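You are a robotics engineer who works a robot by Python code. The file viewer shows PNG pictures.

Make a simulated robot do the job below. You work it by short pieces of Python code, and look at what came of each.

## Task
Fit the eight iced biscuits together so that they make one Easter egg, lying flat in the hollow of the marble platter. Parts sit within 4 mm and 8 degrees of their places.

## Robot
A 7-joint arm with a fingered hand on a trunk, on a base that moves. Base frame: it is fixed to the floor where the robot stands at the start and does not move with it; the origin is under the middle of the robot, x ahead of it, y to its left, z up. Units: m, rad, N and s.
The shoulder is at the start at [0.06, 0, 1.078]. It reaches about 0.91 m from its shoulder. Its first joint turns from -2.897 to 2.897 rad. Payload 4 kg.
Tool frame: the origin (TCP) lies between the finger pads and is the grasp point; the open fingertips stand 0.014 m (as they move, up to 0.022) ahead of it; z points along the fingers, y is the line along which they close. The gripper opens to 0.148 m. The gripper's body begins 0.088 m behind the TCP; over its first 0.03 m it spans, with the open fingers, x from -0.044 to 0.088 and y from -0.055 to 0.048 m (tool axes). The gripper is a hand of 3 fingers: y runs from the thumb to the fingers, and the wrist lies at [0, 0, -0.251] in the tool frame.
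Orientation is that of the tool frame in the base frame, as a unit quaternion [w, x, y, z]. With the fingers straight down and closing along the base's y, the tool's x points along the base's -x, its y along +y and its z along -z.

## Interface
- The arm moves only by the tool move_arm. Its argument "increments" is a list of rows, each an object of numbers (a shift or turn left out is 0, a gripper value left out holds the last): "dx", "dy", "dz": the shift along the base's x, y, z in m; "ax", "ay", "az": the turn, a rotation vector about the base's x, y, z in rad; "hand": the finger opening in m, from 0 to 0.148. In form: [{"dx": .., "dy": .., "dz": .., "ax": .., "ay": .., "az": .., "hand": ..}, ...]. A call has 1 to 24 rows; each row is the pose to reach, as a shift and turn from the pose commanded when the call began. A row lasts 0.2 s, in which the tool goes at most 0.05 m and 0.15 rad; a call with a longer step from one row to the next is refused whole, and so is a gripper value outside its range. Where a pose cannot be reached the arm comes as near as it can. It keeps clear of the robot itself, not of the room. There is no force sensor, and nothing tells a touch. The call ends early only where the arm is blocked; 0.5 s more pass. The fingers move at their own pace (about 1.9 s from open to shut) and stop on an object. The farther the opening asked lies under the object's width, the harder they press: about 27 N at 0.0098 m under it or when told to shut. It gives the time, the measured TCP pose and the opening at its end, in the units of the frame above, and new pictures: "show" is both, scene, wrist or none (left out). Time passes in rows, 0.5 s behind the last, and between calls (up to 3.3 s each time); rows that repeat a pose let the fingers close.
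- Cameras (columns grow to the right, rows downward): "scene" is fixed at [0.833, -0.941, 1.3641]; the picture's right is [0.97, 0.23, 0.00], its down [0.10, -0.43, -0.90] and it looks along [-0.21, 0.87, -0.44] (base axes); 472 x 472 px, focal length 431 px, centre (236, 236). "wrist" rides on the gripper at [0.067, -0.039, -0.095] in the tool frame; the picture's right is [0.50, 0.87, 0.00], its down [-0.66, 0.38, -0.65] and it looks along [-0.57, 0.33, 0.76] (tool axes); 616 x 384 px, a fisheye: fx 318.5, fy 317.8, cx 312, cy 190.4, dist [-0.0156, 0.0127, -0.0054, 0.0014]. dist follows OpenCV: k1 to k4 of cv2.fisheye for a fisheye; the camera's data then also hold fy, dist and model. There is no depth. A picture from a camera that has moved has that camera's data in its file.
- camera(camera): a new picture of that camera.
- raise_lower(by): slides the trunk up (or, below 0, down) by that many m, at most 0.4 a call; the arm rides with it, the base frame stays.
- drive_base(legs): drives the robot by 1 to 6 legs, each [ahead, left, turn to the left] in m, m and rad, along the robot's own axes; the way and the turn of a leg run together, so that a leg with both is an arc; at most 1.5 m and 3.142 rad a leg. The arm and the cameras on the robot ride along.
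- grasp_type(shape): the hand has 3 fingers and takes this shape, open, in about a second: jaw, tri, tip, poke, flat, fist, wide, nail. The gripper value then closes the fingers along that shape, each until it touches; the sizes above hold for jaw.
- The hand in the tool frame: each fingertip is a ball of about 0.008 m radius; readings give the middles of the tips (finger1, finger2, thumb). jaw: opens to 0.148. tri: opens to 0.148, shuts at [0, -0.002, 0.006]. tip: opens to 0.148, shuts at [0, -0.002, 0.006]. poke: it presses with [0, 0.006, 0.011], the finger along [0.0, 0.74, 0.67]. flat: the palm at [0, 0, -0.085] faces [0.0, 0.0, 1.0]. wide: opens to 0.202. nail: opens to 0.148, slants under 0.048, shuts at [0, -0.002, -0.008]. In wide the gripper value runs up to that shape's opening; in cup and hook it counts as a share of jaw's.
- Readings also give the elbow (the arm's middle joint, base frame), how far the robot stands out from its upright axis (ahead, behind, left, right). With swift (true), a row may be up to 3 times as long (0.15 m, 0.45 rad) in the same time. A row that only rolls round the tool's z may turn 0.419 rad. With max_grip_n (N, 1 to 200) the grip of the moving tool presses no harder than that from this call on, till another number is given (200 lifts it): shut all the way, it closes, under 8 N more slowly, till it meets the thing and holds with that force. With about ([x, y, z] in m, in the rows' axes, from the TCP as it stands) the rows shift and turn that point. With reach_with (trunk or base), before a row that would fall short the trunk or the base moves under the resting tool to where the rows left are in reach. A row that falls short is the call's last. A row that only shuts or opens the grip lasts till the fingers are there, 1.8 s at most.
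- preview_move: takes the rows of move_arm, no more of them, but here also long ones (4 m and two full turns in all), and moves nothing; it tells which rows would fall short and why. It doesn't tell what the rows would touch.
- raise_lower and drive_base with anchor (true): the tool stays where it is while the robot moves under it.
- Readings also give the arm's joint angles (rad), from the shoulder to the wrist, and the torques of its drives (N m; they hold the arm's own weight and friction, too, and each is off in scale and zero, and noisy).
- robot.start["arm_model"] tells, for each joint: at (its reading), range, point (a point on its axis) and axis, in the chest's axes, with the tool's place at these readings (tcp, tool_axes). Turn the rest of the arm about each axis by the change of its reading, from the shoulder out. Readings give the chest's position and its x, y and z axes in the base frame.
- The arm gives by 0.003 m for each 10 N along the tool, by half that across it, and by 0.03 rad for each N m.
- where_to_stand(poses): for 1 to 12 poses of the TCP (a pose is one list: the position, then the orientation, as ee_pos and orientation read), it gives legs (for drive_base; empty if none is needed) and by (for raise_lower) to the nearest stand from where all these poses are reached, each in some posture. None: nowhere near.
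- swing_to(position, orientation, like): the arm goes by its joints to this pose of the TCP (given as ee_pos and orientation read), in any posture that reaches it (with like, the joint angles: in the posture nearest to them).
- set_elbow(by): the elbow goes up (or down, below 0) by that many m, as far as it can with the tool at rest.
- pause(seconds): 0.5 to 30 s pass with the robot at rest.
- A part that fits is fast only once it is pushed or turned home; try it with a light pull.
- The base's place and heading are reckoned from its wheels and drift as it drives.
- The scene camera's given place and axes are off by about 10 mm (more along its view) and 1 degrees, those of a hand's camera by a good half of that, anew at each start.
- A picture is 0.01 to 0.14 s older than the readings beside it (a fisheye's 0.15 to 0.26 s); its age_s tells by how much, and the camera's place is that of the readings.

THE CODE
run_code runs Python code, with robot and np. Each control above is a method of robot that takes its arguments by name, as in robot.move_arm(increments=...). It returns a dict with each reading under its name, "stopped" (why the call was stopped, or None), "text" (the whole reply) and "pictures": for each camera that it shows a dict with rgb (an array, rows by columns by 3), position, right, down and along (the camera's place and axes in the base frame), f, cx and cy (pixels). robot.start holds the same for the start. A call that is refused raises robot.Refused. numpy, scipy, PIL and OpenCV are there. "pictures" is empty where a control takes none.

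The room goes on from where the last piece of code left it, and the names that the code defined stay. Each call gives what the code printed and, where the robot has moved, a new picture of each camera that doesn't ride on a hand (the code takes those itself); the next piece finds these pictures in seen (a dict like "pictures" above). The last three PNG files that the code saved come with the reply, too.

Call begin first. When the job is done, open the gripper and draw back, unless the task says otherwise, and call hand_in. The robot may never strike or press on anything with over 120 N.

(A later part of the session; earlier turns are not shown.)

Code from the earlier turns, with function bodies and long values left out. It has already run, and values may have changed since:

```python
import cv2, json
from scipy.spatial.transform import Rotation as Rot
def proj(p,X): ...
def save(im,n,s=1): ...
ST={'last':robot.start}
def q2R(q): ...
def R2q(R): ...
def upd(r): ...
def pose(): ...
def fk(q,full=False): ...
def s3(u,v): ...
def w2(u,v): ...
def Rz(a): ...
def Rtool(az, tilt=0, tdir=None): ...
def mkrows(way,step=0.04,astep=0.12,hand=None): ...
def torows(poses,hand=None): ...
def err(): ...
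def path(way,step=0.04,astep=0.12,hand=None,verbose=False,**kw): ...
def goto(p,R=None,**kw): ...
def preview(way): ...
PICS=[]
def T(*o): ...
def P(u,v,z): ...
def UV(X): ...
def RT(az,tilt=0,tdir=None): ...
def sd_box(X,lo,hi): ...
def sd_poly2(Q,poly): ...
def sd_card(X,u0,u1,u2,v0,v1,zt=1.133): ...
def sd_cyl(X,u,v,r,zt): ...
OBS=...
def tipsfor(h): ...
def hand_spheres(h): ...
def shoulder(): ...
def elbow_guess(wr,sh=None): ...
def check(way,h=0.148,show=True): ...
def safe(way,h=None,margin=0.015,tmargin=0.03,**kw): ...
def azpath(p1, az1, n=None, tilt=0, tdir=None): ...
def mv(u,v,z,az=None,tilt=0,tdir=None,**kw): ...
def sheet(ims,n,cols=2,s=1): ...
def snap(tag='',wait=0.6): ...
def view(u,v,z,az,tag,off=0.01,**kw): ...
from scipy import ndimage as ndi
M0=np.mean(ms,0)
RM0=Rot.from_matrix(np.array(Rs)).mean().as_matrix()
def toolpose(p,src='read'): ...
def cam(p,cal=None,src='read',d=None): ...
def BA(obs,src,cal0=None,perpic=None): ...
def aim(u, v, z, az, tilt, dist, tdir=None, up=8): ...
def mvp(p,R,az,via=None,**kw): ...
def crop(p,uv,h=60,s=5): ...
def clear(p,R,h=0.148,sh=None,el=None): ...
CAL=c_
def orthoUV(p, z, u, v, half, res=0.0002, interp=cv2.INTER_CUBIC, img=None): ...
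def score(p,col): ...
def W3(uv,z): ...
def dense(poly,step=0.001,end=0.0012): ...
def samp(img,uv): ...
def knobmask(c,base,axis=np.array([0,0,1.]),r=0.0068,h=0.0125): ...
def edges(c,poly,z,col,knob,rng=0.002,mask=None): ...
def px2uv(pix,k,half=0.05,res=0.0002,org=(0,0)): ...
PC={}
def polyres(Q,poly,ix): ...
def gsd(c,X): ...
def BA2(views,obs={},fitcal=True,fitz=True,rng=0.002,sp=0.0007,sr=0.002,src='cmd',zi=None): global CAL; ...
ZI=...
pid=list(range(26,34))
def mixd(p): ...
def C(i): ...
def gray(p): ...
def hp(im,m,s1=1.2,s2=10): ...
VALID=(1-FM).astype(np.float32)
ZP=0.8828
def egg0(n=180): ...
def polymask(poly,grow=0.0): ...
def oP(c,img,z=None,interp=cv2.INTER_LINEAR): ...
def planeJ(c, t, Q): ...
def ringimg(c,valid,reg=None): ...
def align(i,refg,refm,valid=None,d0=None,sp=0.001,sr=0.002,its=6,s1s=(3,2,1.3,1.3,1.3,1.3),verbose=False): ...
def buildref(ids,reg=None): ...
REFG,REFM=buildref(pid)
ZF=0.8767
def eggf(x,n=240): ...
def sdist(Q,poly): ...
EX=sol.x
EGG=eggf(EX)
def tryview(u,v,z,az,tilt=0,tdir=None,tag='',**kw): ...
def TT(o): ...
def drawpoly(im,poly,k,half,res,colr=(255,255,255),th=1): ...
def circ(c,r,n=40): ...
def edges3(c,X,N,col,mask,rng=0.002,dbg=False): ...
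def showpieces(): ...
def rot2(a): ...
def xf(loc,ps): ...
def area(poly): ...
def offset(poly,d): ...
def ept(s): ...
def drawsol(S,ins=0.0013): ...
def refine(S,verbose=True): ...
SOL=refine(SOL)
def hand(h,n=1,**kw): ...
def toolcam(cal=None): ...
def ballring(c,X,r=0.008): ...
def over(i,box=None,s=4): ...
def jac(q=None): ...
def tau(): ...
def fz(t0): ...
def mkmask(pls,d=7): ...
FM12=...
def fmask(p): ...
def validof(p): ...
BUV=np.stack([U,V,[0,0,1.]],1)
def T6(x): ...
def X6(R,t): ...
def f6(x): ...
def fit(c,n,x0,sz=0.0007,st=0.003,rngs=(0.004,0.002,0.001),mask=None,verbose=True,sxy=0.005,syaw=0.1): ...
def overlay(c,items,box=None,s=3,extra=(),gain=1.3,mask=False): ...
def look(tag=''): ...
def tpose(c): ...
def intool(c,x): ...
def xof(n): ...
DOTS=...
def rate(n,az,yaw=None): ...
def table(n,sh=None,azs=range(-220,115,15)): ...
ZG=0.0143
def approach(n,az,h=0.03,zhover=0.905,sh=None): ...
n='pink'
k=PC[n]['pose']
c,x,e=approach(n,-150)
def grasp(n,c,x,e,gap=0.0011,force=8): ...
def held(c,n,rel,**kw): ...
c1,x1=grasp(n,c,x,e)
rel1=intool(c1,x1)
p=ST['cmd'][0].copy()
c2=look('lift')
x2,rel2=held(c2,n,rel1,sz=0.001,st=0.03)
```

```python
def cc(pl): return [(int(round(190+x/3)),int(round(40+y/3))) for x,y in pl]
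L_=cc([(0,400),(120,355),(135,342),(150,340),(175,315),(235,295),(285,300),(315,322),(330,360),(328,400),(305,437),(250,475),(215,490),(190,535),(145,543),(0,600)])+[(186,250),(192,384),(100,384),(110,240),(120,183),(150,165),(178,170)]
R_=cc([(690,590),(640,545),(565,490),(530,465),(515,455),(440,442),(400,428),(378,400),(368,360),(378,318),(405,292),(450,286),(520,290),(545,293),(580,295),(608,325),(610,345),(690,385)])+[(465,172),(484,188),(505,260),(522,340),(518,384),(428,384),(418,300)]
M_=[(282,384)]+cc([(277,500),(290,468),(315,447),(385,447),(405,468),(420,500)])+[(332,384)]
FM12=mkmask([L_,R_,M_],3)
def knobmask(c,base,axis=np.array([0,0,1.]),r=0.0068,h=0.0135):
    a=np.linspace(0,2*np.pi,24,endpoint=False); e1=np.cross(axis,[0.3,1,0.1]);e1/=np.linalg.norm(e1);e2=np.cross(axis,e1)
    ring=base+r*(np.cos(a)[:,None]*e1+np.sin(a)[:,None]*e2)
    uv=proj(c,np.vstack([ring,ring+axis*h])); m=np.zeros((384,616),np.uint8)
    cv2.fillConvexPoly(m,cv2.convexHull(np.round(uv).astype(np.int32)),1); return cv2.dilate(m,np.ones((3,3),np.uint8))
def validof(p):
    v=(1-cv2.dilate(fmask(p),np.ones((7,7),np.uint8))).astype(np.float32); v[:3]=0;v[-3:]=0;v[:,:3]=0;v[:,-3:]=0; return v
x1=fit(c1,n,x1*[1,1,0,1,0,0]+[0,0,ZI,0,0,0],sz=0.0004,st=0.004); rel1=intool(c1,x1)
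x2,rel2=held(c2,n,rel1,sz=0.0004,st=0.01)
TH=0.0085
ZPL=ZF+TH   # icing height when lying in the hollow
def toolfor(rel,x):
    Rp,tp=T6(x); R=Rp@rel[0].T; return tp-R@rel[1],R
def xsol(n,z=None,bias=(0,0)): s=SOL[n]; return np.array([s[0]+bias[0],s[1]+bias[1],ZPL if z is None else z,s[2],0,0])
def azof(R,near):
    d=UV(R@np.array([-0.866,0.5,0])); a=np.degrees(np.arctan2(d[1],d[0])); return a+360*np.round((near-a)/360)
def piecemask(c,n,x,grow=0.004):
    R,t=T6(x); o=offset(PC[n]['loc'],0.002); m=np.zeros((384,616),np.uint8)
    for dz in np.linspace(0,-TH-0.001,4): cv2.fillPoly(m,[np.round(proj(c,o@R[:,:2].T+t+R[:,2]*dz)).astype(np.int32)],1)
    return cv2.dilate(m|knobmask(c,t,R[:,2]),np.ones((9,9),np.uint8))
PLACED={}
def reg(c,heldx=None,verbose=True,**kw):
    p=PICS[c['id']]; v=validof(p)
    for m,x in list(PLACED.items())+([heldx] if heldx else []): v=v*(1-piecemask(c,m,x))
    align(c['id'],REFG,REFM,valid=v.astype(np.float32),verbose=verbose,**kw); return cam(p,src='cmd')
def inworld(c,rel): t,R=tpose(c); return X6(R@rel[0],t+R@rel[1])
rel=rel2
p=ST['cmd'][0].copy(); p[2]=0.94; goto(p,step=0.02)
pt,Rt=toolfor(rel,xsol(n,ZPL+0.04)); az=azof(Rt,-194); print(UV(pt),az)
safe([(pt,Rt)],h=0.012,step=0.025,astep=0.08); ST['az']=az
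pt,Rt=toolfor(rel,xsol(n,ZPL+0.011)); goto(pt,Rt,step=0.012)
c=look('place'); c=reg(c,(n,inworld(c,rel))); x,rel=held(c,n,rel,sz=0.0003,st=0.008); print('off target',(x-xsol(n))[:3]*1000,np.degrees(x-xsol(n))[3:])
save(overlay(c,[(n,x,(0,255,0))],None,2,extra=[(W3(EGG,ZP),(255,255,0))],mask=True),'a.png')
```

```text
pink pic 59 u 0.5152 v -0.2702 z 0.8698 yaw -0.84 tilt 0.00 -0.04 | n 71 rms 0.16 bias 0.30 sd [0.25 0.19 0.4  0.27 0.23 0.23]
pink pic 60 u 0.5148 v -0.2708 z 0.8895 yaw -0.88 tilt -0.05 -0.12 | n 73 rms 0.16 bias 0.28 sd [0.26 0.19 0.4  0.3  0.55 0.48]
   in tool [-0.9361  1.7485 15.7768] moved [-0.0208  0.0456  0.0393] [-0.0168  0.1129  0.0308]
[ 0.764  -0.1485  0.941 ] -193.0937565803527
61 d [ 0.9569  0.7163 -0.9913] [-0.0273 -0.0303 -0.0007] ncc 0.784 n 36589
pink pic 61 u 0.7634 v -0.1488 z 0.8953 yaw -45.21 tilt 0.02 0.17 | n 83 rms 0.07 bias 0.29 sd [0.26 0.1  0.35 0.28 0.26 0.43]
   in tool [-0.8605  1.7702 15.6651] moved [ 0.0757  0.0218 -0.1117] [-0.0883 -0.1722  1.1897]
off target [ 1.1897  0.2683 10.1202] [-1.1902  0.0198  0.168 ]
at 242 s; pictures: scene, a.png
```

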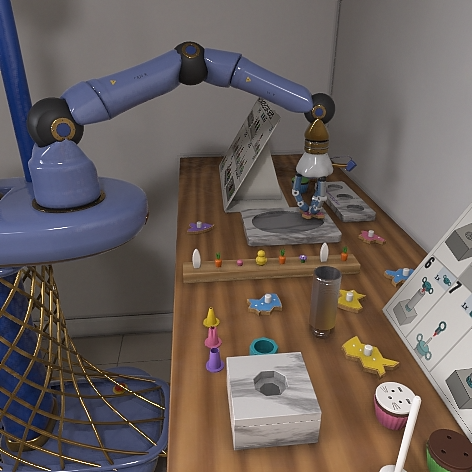

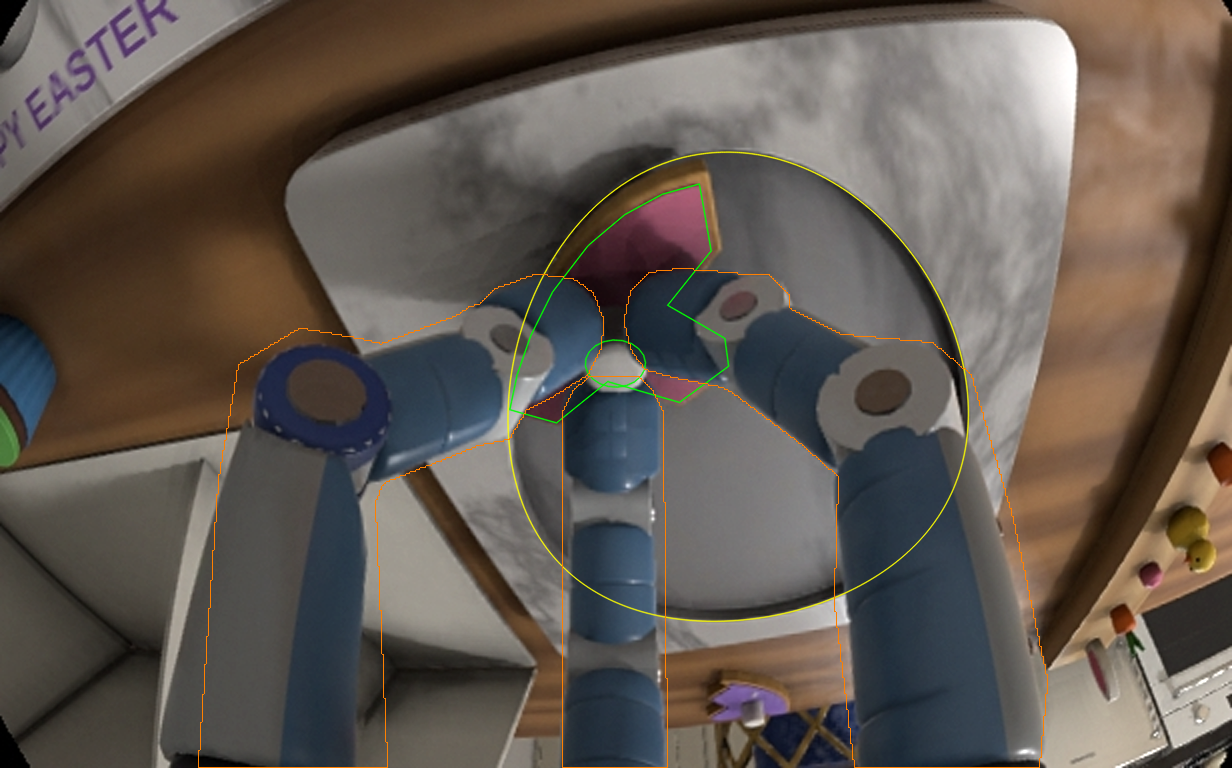

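```python
E0=eggf(EX); tn=np.roll(E0,-1,0)-np.roll(E0,1,0); tn/=np.linalg.norm(tn,axis=1,keepdims=True); N0=np.stack([tn[:,1],-tn[:,0]],1)
s=np.linspace(-0.003,0.003,61); EP=[]
for i in [47,48]: align(i,REFG,REFM,verbose=True)
for i in pid+[47,48]:
    c_=C(i); X=W3(E0[:,None,:]+N0[:,None,:]*s[None,:,None],ZP); uv=proj(c_,X); pr=samp(np.exp(gray(c_)),uv); ok=samp(VALID,uv).min(1)>0.99
    r=c_['position']-W3(E0,ZP); face=-(r*W3(N0,0)).sum(1)/r[:,2]
    g=ndi.gaussian_filter1d(pr,3,axis=1,order=1); k=g[:,8:-8].argmax(1)+8
    for j in np.where(ok)[0]: EP.append([*(E0[j]+N0[j]*s[k[j]]),face[j],j,g[j,k[j]]])
EP=np.array(EP); rr=sdist(EP[:,:2],EGG)*1000
for j0 in range(0,240,10):
    m=(EP[:,3]>=j0)&(EP[:,3]<j0+10); print(j0,[(round(float(np.median(rr[m&k])),2),int((m&k).sum())) if (m&k).any() else None for k in [EP[:,2]<-0.05,abs(EP[:,2])<0.05,(EP[:,2]>0.05)&(EP[:,2]<0.25),EP[:,2]>0.25]])
out=[]
for i in [47,48,32,26]:
    im=np.clip(orthoUV(C(i),ZP,0.755,-0.165,(0.05,0.07),0.0002)*1.6,0,255).astype(np.uint8); 
    for q in EGG[::3]: cv2.circle(im,(int(round((-0.165+0.07-q[1])/0.0002-.5)),int(round((0.805-q[0])/0.0002-.5))),1,(255,0,0),-1)
    out.append(im)
sheet(out,'a.png')
```

```text
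47 d [-0.2651  0.4712 -1.3836] [-0.0587 -0.2017 -0.0504] ncc 0.992 n 42301
48 d [ 0.6802  0.2923 -0.8039] [-0.1851  0.1052 -0.0147] ncc 0.988 n 55466
0 [(-0.1, 10), (0.0, 10), (-0.6, 17), (-0.2, 53)]
10 [(-0.35, 10), (-0.35, 10), (-0.3, 1), (-0.7, 69)]
20 [None, (-0.6, 20), (-1.0, 7), (-1.0, 70)]
30 [None, (-0.65, 16), (-1.2, 13), (-1.1, 69)]
40 [None, (-0.65, 10), (-0.9, 10), (-0.95, 70)]
50 [None, None, (-0.7, 20), (-0.65, 70)]
60 [None, None, (-0.5, 5), (-0.4, 78)]
70 [None, None, None, (-0.4, 80)]
80 [None, None, (-0.45, 16), (-0.4, 64)]
90 [None, (-0.1, 5), (-0.2, 15), (-0.2, 60)]
100 [(0.0, 7), (0.0, 3), (0.0, 15), (-0.1, 60)]
110 [(0.1, 10), (0.1, 4), (0.0, 16), (-0.1, 60)]
120 [(0.0, 15), (-0.1, 15), None, (-0.1, 60)]
130 [(0.1, 20), (-0.1, 9), (0.1, 9), (0.0, 51)]
140 [(0.1, 17), (-0.1, 5), (0.0, 18), (-0.1, 50)]
150 [(0.05, 10), (0.0, 14), (0.1, 19), (-0.1, 46)]
160 [(0.0, 10), None, (0.0, 39), (0.0, 31)]
170 [(-0.05, 4), (0.05, 6), (-0.1, 45), (0.0, 35)]
180 [None, (-0.1, 6), (0.1, 44), (0.0, 40)]
190 [(0.0, 4), (0.0, 27), (0.0, 31), (0.0, 38)]
200 [None, (0.0, 40), (0.0, 23), (0.1, 37)]
210 [(0.15, 6), (0.0, 17), (0.0, 31), (0.0, 40)]
220 [(0.2, 10), None, (0.1, 37), (-0.1, 43)]
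230 [(0.3, 10), (0.15, 8), (-0.15, 22), (0.1, 50)]
at 242 s; pictures: a.png
```

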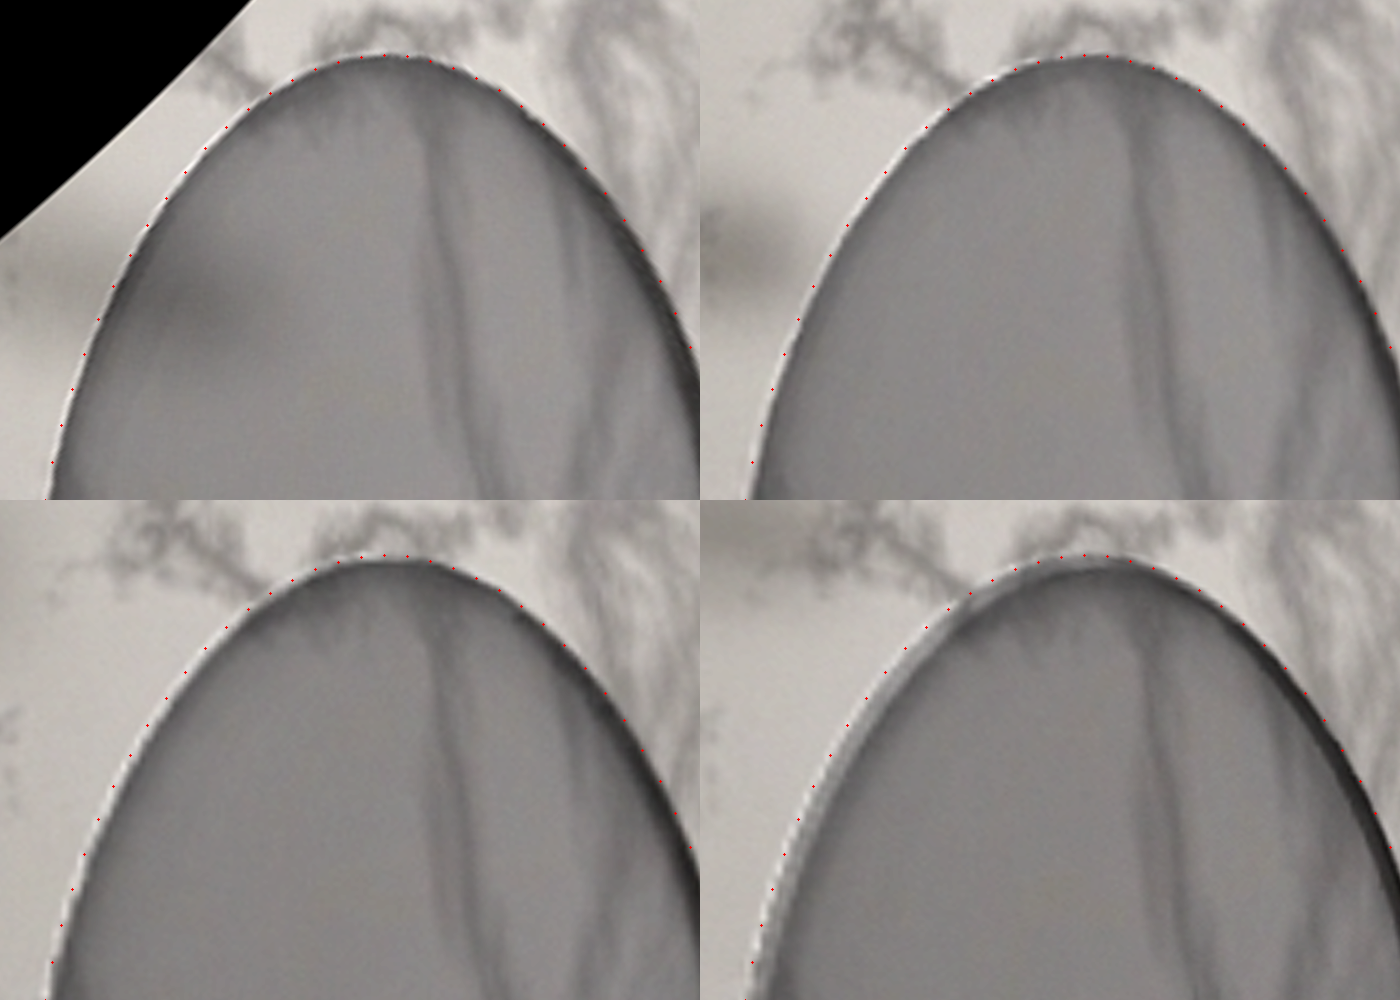

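```python
def measure(n,verbose=True,sz=0.0003,st=0.008):
    global rel
    c=look('place'); c=reg(c,(n,inworld(c,rel)),verbose=verbose); x=fit(c,n,inworld(c,rel),sz=sz,st=st,rngs=(0.002,0.001,0.001),verbose=False); r=intool(c,x)
    mvd=(r[1]-rel[1])*1000; rel=r; f=ST['fit']
    print('  off place du %.2f dv %.2f dz %.2f yaw %.2f tilt %.2f %.2f'%(*((x-xsol(n))[:3]*1000),(np.degrees(x[3]-SOL[n][2])+180)%360-180,*np.degrees(x[4:6])),'| in tool',(r[1]*1000).round(2),'n',len(f['uv']),'rms %.2f'%(f['r'].std()*1e3))
    return c,x
def correct(x,xt,gain=1.0,tilt=False,step=0.004,z=True):
    p,R=ST['cmd']; Rp,tp=T6(x); dy=(xt[3]-x[3]+np.pi)%(2*np.pi)-np.pi
    dR=Rot.from_rotvec(gain*(np.array([0,0,dy])+(BUV@np.array([-x[4],-x[5],0]) if tilt else 0))).as_matrix()
    dt=BUV@(np.array(xt[:3])-x[:3])*gain
    if not z: dt[2]=0
    return goto(tp+dt+dR@(p-tp),dR@R,step=step,astep=0.03)
B=(-0.002,-0.002)
correct(x,xsol(n,ZPL+0.009,B)); c,x=measure(n)
correct(x,xsol(n,ZPL+0.0075,B)); t0=tau()
for k in range(9):
    p=ST['cmd'][0]; r=goto(p-[0,0,0.001]); F=fz(t0); print('dz %.1f F %.1f'%(6.5-k,F))
    if F>2: break
c,x=measure(n)
save(overlay(c,[(n,x,(0,255,0))],(130,10,480,290),4,extra=[(W3(EGG,ZP),(255,255,0))]),'a.png')
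```

```text
62 d [ 0.4573  0.9152 -0.5857] [-0.0478 -0.0163 -0.1968] ncc 0.878 n 37705
  off place du -2.33 dv -1.68 dz 9.48 yaw -0.23 tilt -0.03 0.31 | in tool [-0.8   1.73 15.59] n 83 rms 0.07
dz 6.5 F 0.7
dz 5.5 F 1.2
dz 4.5 F 1.4
dz 3.5 F 1.0
dz 2.5 F 1.8
dz 1.5 F 1.3
dz 0.5 F 1.4
dz -0.5 F 1.7
dz -1.5 F 3.2
63 d [ 0.2881  0.5716 -0.4615] [-0.0359 -0.0778  0.0916] ncc 0.895 n 37909
  off place du -2.71 dv -2.18 dz -1.20 yaw 0.19 tilt 0.18 0.68 | in tool [-1.2   1.96 15.41] n 83 rms 0.09
at 249 s; pictures: scene, a.png
```

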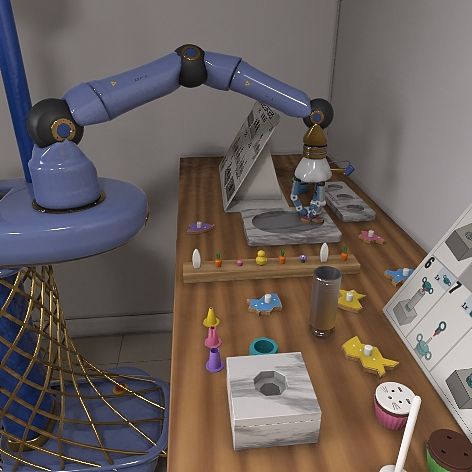

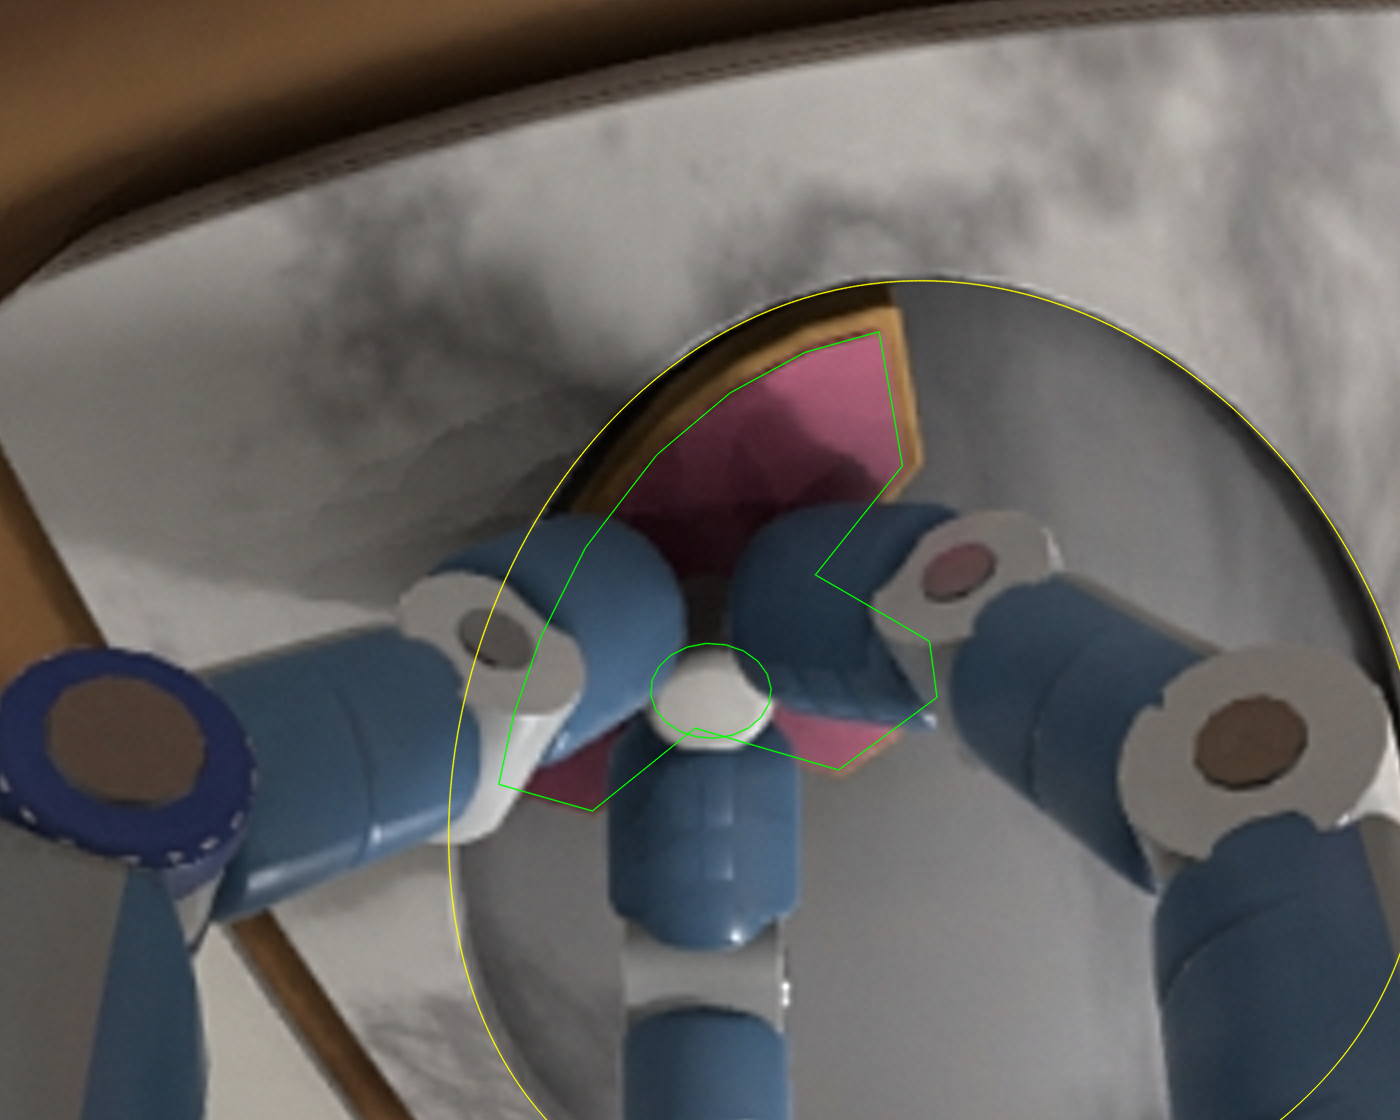

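```python
TH=0.0074; ZPL=ZF+TH
p=ST['cmd'][0]; goto(p+[0,0,0.0018]); c,x=measure(n,False); t0=tau()
def fxyz(t0):
    J,Jw=jac(); w=np.array([1,1,1,1,0,0,0.]); F=-np.linalg.lstsq((J*w).T,(tau()-t0)*w,rcond=None)[0]; return UV(F)
for b in [-1.5,-0.8,-0.2,0.4,1.0]:
    correct(x,xsol(n,ZPL+0.001,(b*1e-3,b*1e-3))); print('aim',b,'F',fxyz(t0).round(1),end=''); c,x=measure(n,False)
save(overlay(c,[(n,x,(0,255,0))],(130,10,480,290),4,extra=[(W3(EGG,ZP),(255,255,0))]),'a.png')
```

```text
off place du -3.26 dv -3.10 dz 0.80 yaw 0.18 tilt -0.16 0.61 | in tool [-0.71  1.77 15.4 ] n 83 rms 0.08
aim -1.5 F [-0.2  0.3  0.3]  off place du -0.63 dv -1.07 dz 1.13 yaw 0.22 tilt -0.64 0.54 | in tool [-0.59  1.76 15.37] n 85 rms 0.09
aim -0.8 F [-0.7  0.1  0.3]  off place du -0.58 dv -0.92 dz 0.88 yaw -0.03 tilt -0.33 0.68 | in tool [-0.63  1.79 15.28] n 83 rms 0.07
aim -0.2 F [-0.1 -0.3 -0.7]  off place du -0.24 dv 0.09 dz 1.56 yaw -0.19 tilt -0.45 0.72 | in tool [-0.51  1.79 15.24] n 83 rms 0.08
aim 0.4 F [-1.5  0.5  1.1]  off place du -0.09 dv 0.22 dz 1.20 yaw -0.18 tilt -0.48 0.73 | in tool [-0.46  1.77 15.19] n 85 rms 0.09
aim 1.0 F [-0.7 -0.1 -0.7]  off place du 0.19 dv 0.06 dz 1.22 yaw -0.48 tilt -0.66 0.97 | in tool [-0.77  2.14 15.1 ] n 84 rms 0.08
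at 256 s; pictures: scene, a.png
```

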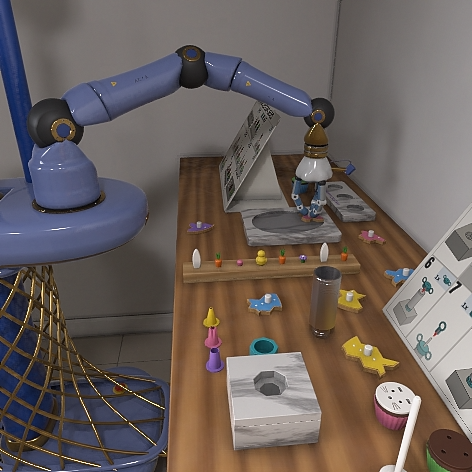

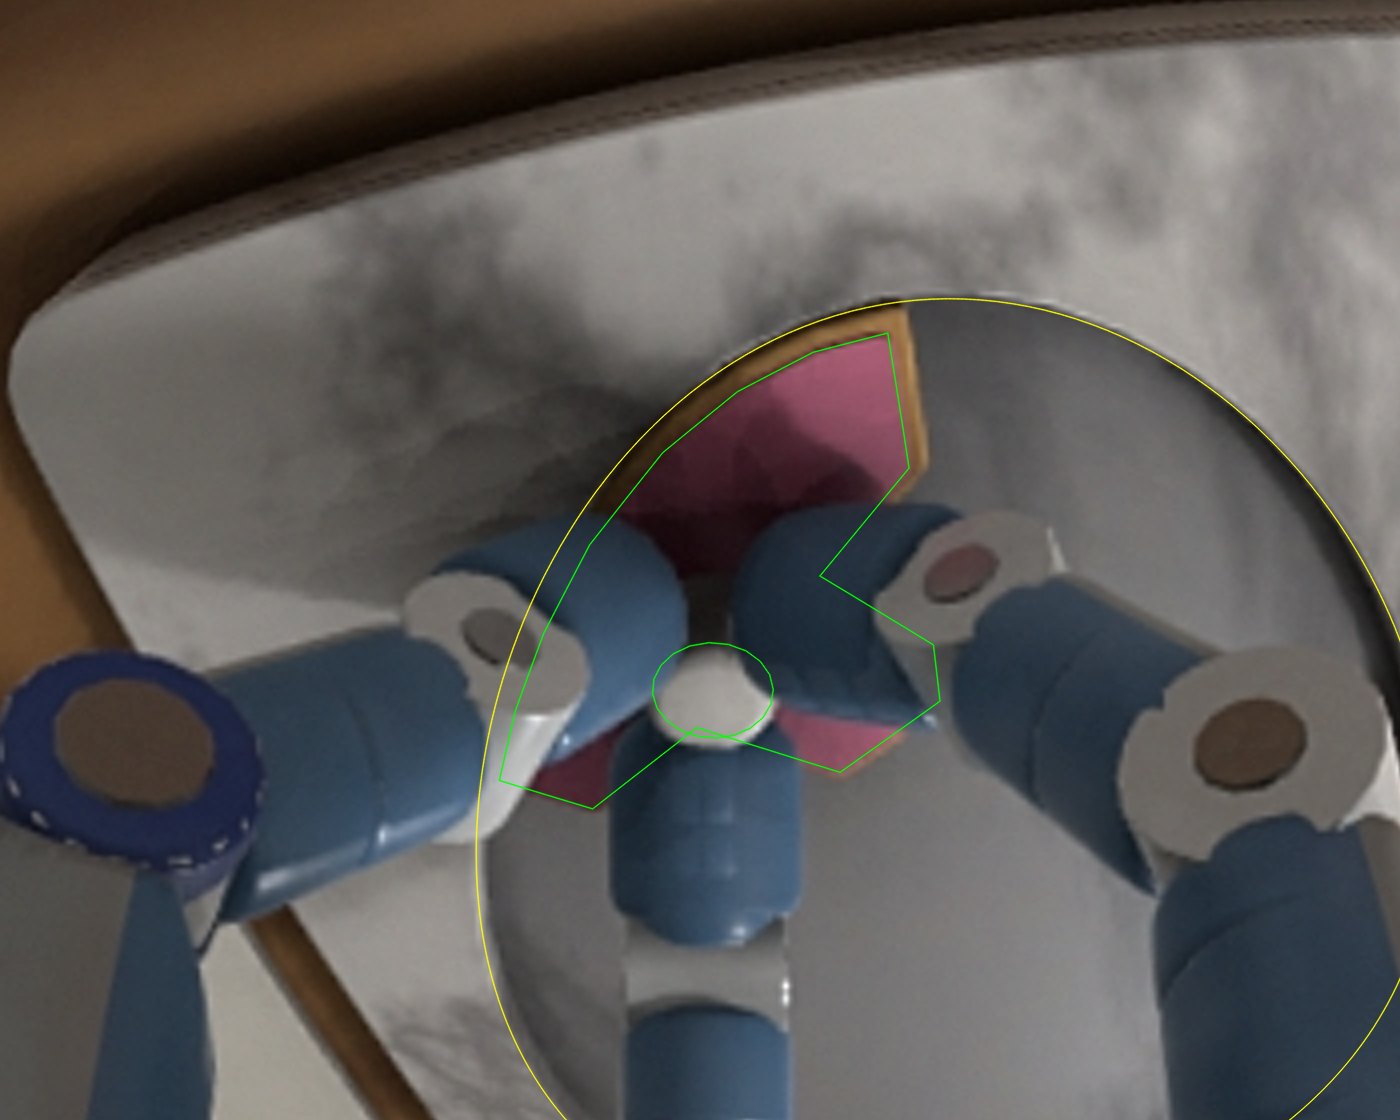

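```python
def release(n,xlast,up=0.03):
    r=hand(0.02,2); r=hand(0.03,2)
    p=ST['cmd'][0]; goto(p+[0,0,up],step=0.006)
    x0=xlast.copy(); x0[2]=ZPL; x0[4:]=0; PLACED[n]=x0
    return survey1()
def survey1(sz=0.0003,st=0.003,only=None,verbose=True):
    c=look('check'); c=reg(c,verbose=verbose); out={}
    for m in (only or list(PLACED)):
        x0=PLACED[m].copy(); x0[2]=ZPL; x0[4:]=0
        mk=fmask(c).copy()
        for o in PLACED:
            if o!=m: mk|=knobmask(c,T6(PLACED[o])[1])
        x=fit(c,m,x0,sz=sz,st=st,rngs=(0.0015,0.001,0.001),mask=mk,verbose=False)
        if x is None: continue
        f=ST['fit']; out[m]=(x,f['sd'][:6].copy())
        if verbose: print('  %-8s du %5.2f dv %5.2f dz %5.2f yaw %5.2f tilt %5.2f %5.2f'%(m,*((x-xsol(m))[:3]*1000),(np.degrees(x[3]-SOL[m][2])+180)%360-180,*np.degrees(x[4:6])),'n',len(f['uv']),'rms %.2f bias %.2f'%(f['r'].std()*1e3,f['x'][6]*1e3),'sd',np.round(np.r_[f['sd'][:2]*1e3,np.degrees(f['sd'][3])],2))
        if len(f['uv'])>60: PLACED[m]=x
    ST['survey']=out
    return c
p=ST['cmd'][0]; goto(p-P(0.0006,0.0006,0.0012)); c,x=measure(n,False)
c=release(n,x,0.05)
save(overlay(c,[(n,PLACED[n],(0,255,0))],(130,10,480,290),4,extra=[(W3(EGG,ZP),(255,255,0))]),'a.png')
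```

```text
off place du 0.16 dv -0.03 dz 0.72 yaw -0.72 tilt -0.08 0.86 | in tool [-0.69  2.04 15.03] n 83 rms 0.09
71 d [-0.1537  0.3647 -0.2395] [-0.0694 -0.0151  0.0866] ncc 0.949 n 37204
  pink     du  0.01 dv -0.02 dz  0.22 yaw -0.59 tilt  0.07  0.11 n 164 rms 0.11 bias 0.21 sd [0.22 0.08 0.15]
at 262 s; pictures: scene, a.png
```

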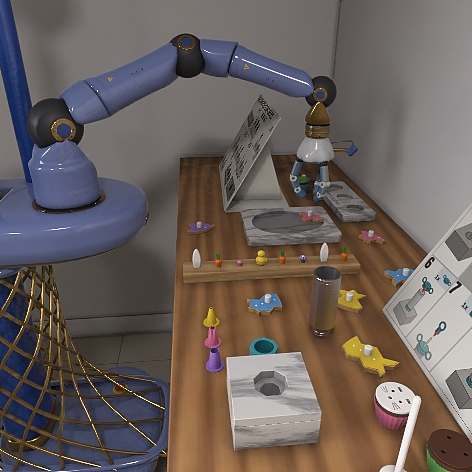

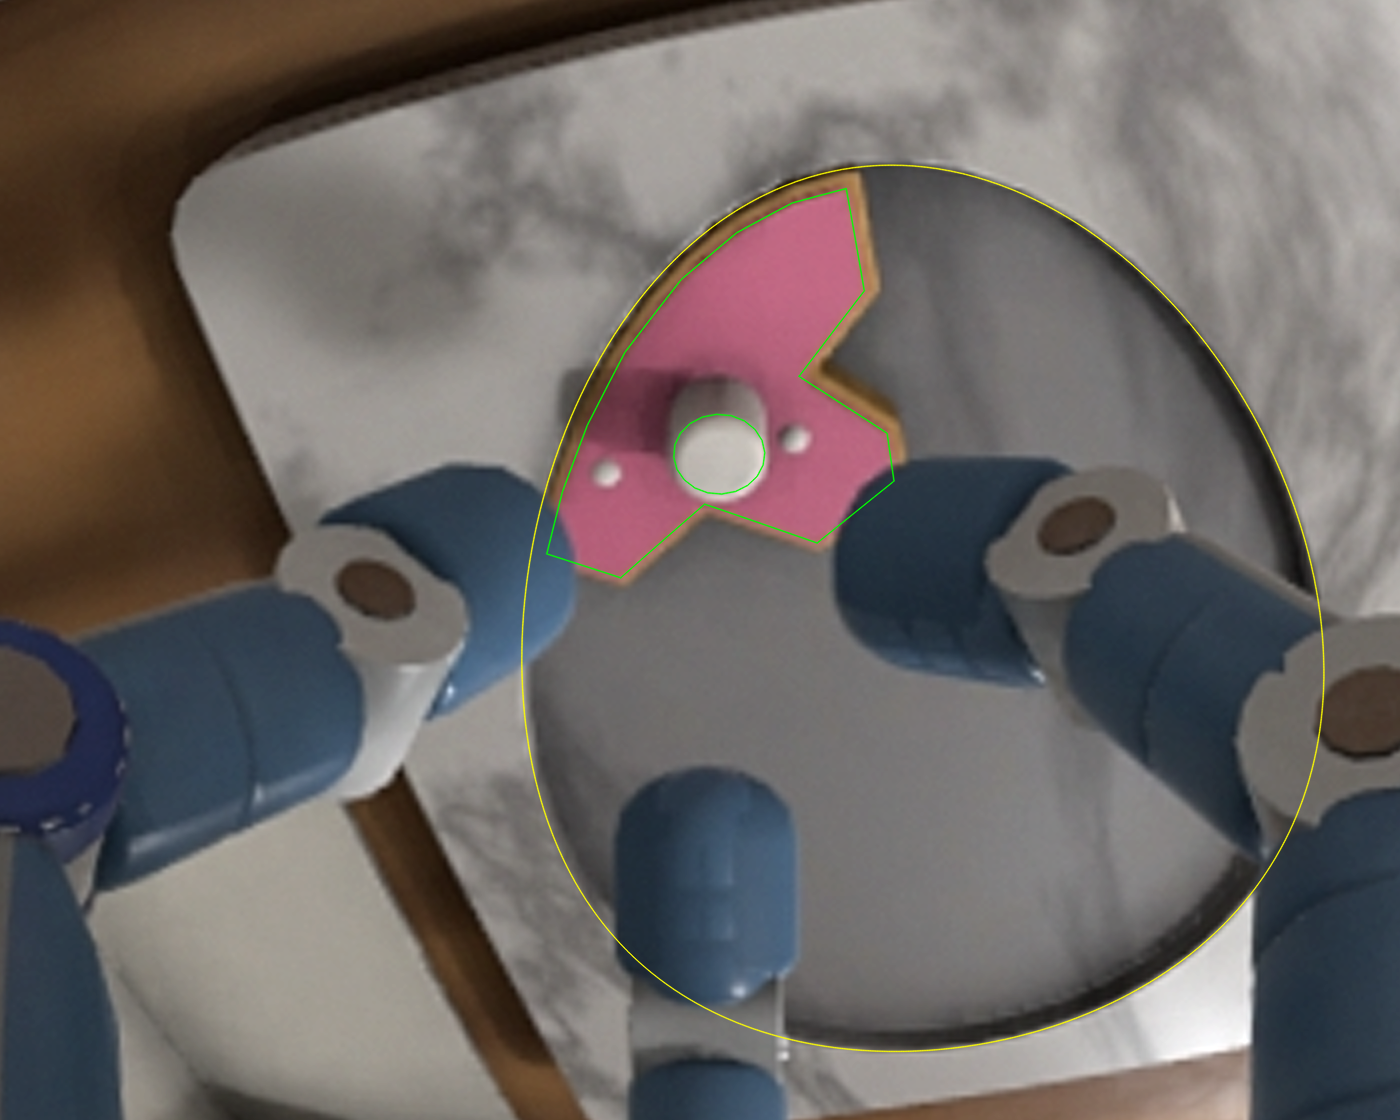

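```python
OBS['shelf']=lambda X:np.where(X[:,2]<1.02,sd_cyl(X,UV(shoulder())[0]+0.02,UV(shoulder())[1],0.19,1.0),X[:,2]-1.0)
mv(0.66,-0.2,0.97,-150,h=0.03)
table('purple')
```

```text
Traceback (most recent call last):
  File "code41", line 3, in <module>
    mv(0.66,-0.2,0.97,-150,h=0.03)
    ~~^^^^^^^^^^^^^^^^^^^^^^^^^^^^
  File "code12", line 72, in mv
    r=safe(azpath(P(u,v,z),az,tilt=tilt,tdir=tdir),**kw); ST['az']=az; return r
  File "code12", line 64, in safe
    if bad: raise RuntimeError('clearance %s'%bad)
            ^^^^^^^^^^^^^^^^^^^^^^^^^^^^^^^^^^^^^^
RuntimeError: clearance {'shelf': 0.009}
at 262 s; pictures: none, as the robot has not moved
```

```python
OBS['shelf']=lambda X:sd_cyl(X,UV(shoulder())[0]+0.015,UV(shoulder())[1],0.19,1.0)
mv(0.66,-0.2,0.97,-150,h=0.03)
table('purple')
```

```text
purple turn -82.6
  az -220 -> -302  n  77 sdyaw 0.27 sdpos 0.32 dot 7.7  pick 0.046 shelf   place 0.092 card1
  az -205 -> -287  n 115 sdyaw 0.11 sdpos 0.22 dot 5.0  pick 0.046 shelf   place 0.090 card1
  az -190 -> -272  n 108 sdyaw 0.10 sdpos 0.24 dot 2.6  pick 0.046 shelf   place 0.088 card1
  az -175 -> -257  n 106 sdyaw 0.11 sdpos 0.25 dot 3.4  pick 0.043 shelf   place 0.089 card1
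  az -160 -> -242  n  90 sdyaw 0.17 sdpos 0.26 dot 6.1  pick 0.043 shelf   place 0.092 card1
  az -145 -> -227  n  87 sdyaw 0.19 sdpos 0.27 dot 4.4  pick 0.046 shelf   place 0.092 card1
  az -130 -> -212  n 104 sdyaw 0.11 sdpos 0.22 dot 1.7  pick 0.046 shelf   place 0.092 card1
  az -115 -> -197  n 125 sdyaw 0.09 sdpos 0.22 dot 4.0  pick 0.046 shelf   place 0.092 card1
  az -100 -> -182  n 119 sdyaw 0.11 sdpos 0.22 dot 7.7  pick 0.046 shelf   place 0.092 card1
  az  -85 -> -167  n  95 sdyaw 0.17 sdpos 0.24 dot 5.0  pick 0.046 shelf   place 0.090 card1
  az  -70 -> -152  n  86 sdyaw 0.23 sdpos 0.28 dot 2.6  pick 0.046 shelf   place 0.075 card1
  az  -55 -> -137  n  75 sdyaw 0.25 sdpos 0.26 dot 3.4  pick 0.043 shelf   place 0.058 card1
  az  -40 -> -122  n 116 sdyaw 0.13 sdpos 0.23 dot 6.1  pick 0.027 shelf   place 0.044 card1
  az  -25 -> -107  n 137 sdyaw 0.08 sdpos 0.21 dot 4.4  pick 0.008 shelf   place 0.035 card1
  az  -10 ->  -92  n 132 sdyaw 0.08 sdpos 0.20 dot 1.7  pick -0.006 shelf   place 0.031 card1
  az    5 ->  -77  n 112 sdyaw 0.15 sdpos 0.24 dot 4.0  pick -0.014 shelf   place 0.033 card1
  az   20 ->  -62  n 110 sdyaw 0.11 sdpos 0.24 dot 7.7  pick -0.014 shelf   place 0.044 card1
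  az   35 ->  -47  n  81 sdyaw 0.14 sdpos 0.28 dot 5.0  pick -0.006 shelf   place 0.062 card1
  az   50 ->  -32  n  79 sdyaw 0.11 sdpos 0.26 dot 2.6  pick 0.008 shelf   place 0.082 card1
  az   65 ->  -17  n  70 sdyaw 0.27 sdpos 0.31 dot 3.4  pick 0.027 shelf   place 0.089 card1
  az   80 ->   -2  n  88 sdyaw 0.21 sdpos 0.32 dot 6.1  pick 0.043 shelf   place 0.092 card1
  az   95 ->   12  n  79 sdyaw 0.20 sdpos 0.34 dot 4.4  pick 0.046 shelf   place 0.092 card1
  az  110 ->   27  n  97 sdyaw 0.41 sdpos 0.45 dot 1.7  pick 0.046 shelf   place 0.092 card1
at 264 s; pictures: scene
```

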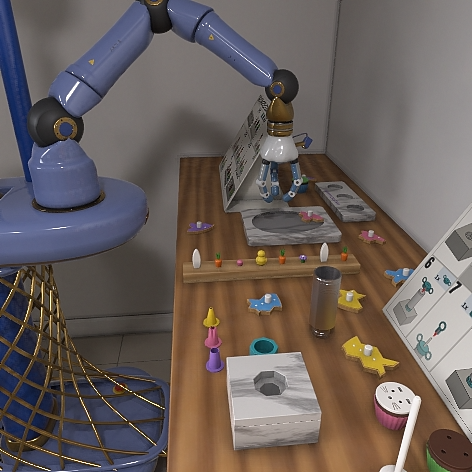

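```python
def pick(n,az,zup=0.02,**kw):
    global rel,x,c
    c0,x,e=approach(n,az,**kw)
    if np.hypot(e[0],e[1])>0.0025 or abs(e[2]-0.0193)>0.002: raise RuntimeError('not centred')
    c1,x1=grasp(n,c0,x,e); rel1=intool(c1,x1)
    if not 0.006<ST['last']['grip_width']<0.014: raise RuntimeError('grip width')
    p=ST['cmd'][0].copy(); goto(p+[0,0,zup],step=0.006)
    c=look('lift'); x,rel=held(c,n,rel1,sz=0.0004,st=0.01)
    sheet([overlay(c0,[],(190,40,420,250),3),overlay(c1,[(n,x1,(0,255,0))],(190,40,420,250),3,mask=True),overlay(c,[(n,x,(0,255,0))],(190,40,420,250),3)],'a.png',3)
n='purple'; k=PC[n]['pose']
mv(0.52,-0.19,0.96,-110,h=0.03); mv(k[0],k[1],0.94,-100,h=0.03)
pick(n,-100)
```

```text
purple pic 72 u 0.4654 v -0.1593 z 0.8698 yaw 0.13 tilt -0.07 0.03 | n 148 rms 0.09 bias 0.29 sd [0.09 0.24 0.41 0.17 0.19 0.17]
in tool [ 1.2089  1.2238 34.9653]
purple pic 73 u 0.4660 v -0.1589 z 0.8701 yaw 0.20 tilt 0.00 0.01 | n 94 rms 0.09 bias 0.21 sd [0.1  0.29 0.42 0.16 0.17 0.17]
in tool [ 0.5008  0.1328 19.3949] err [-1.1489 -0.4928  0.6059] [ 0.2628 -0.3753 -0.1098]
z 0.8852 F 0.3
width 0.01 [[10.3, 6.5, 6.0], [-11.1, 6.5, 6.0], [0.6, -13.4, 5.8]] F 0.0
width 0.0101 [[10.3, 6.5, 6.0], [-9.4, 5.3, 5.3], [0.6, -13.4, 5.8]]
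purple pic 74 u 0.4654 v -0.1599 z 0.8699 yaw -1.09 tilt 0.00 -0.00 | n 84 rms 0.09 bias -0.05 sd [0.1  0.28 0.32 0.22 0.23 0.23]
in tool [-0.7434  0.2672 15.4568]
purple pic 75 u 0.4657 v -0.1598 z 0.8901 yaw -1.33 tilt -0.12 -0.12 | n 90 rms 0.10 bias -0.01 sd [0.11 0.28 0.32 0.33 0.57 0.58]
   in tool [-0.7976  0.2839 15.4922] moved [-0.0542  0.0167  0.0354] [-0.1905 -0.0077  0.2131]
at 274 s; pictures: scene
```

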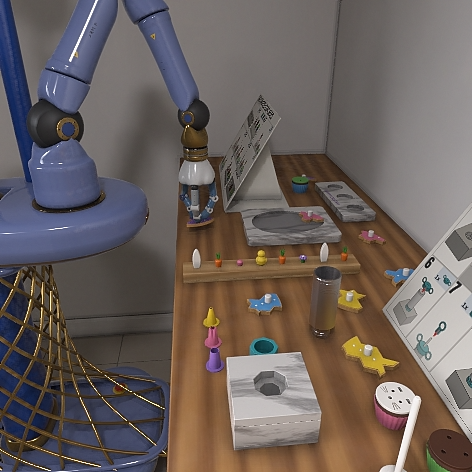

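```python
def over_place(n,near,bias=(0,0),hz=0.011):
    pt,Rt=toolfor(rel,xsol(n,ZPL+0.04,bias)); az=azof(Rt,near); print(UV(pt),az)
    safe(azpath(pt,az)[:-1]+[(pt,Rt)],h=0.012,step=0.025,astep=0.08); ST['az']=az
    pt,Rt=toolfor(rel,xsol(n,ZPL+hz,bias)); goto(pt,Rt,step=0.012)
    return measure(n)
def descend(x,dz_to,step=0.0015,Fmax=2.5):
    t0=tau(); dz=x[2]-ZPL; k=int(np.ceil((dz-dz_to)/step)); s=(dz-dz_to)/k; log=[]
    for i in range(k):
        p=ST['cmd'][0]; goto(p-[0,0,s]); F=fz(t0); dz-=s; log.append('%.1f:%.1f'%(dz*1e3,F))
        if F>Fmax: print('  blocked',log); return False
    print('  down',log); return True
def show(c,n,x,name='a.png'):
    save(overlay(c,[(m,y,(0,255,255)) for m,y in PLACED.items() if m!=n]+[(n,x,(0,255,0))],(110,0,500,290),4,extra=[(W3(EGG,ZP),(255,255,0))]),name)
p=ST['cmd'][0].copy(); p[2]=0.94; goto(p,step=0.02)
B=(0.002,0.0015)
c,x=over_place(n,-182,B)
correct(x,xsol(n,ZPL+0.009,B)); c,x=measure(n)
if descend(x,0.0012):
    c,x=measure(n); t0=tau()
    for b in [0.7,0.3,0.0,-0.3]:
        correct(x,xsol(n,ZPL+0.001,(b*B[0],b*B[1]))); print('aim',b,'F',fxyz(t0).round(1),end=''); c,x=measure(n,False)
show(c,n,x)
```

```text
[ 0.6315 -0.1968  0.9396] -181.32289715063126
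76 d [-0.7059 -0.2105 -0.9692] [-0.2153 -0.1157  0.0416] ncc 0.967 n 12000
  off place du 1.24 dv 1.95 dz 10.12 yaw 0.25 tilt -0.24 -0.56 | in tool [-1.07 -0.1  15.4 ] n 109 rms 0.09
77 d [-0.4343  0.3562 -0.1007] [-0.204  -0.134  -0.2288] ncc 0.967 n 12117
  off place du 2.50 dv 1.93 dz 9.94 yaw -0.30 tilt -0.21 -0.68 | in tool [-1.03 -0.11 15.33] n 110 rms 0.09
  down ['8.5:0.0', '7.0:0.5', '5.6:0.6', '4.1:0.2', '2.7:0.2', '1.2:-0.1']
78 d [ 0.2958 -0.5083 -0.2951] [-0.2437 -0.0923 -0.1997] ncc 0.975 n 13607
  off place du 3.01 dv 0.85 dz 1.04 yaw -0.01 tilt -0.04 -0.70 | in tool [-0.9  -0.18 15.29] n 105 rms 0.12
aim 0.7 F [-1.3  0.7  2.7]  off place du 0.79 dv 1.17 dz 0.52 yaw -0.03 tilt 0.09 -0.06 | in tool [-1.05 -0.02 15.3 ] n 112 rms 0.14
aim 0.3 F [0.4 0.  0.4]  off place du 0.65 dv 0.28 dz 0.38 yaw -0.24 tilt 0.29 0.26 | in tool [-1.17  0.02 15.27] n 112 rms 0.14
aim 0.0 F [ 0.1 -0.2 -0.4]  off place du -0.15 dv -0.42 dz 1.52 yaw 0.28 tilt 0.37 -0.05 | in tool [-0.99 -0.14 15.22] n 111 rms 0.13
aim -0.3 F [-0.1  0.5  1.7]  off place du -0.08 dv 0.17 dz 1.12 yaw -0.71 tilt 0.44 -0.65 | in tool [-1.03 -0.02 15.15] n 108 rms 0.11
at 290 s; pictures: scene, a.png
```

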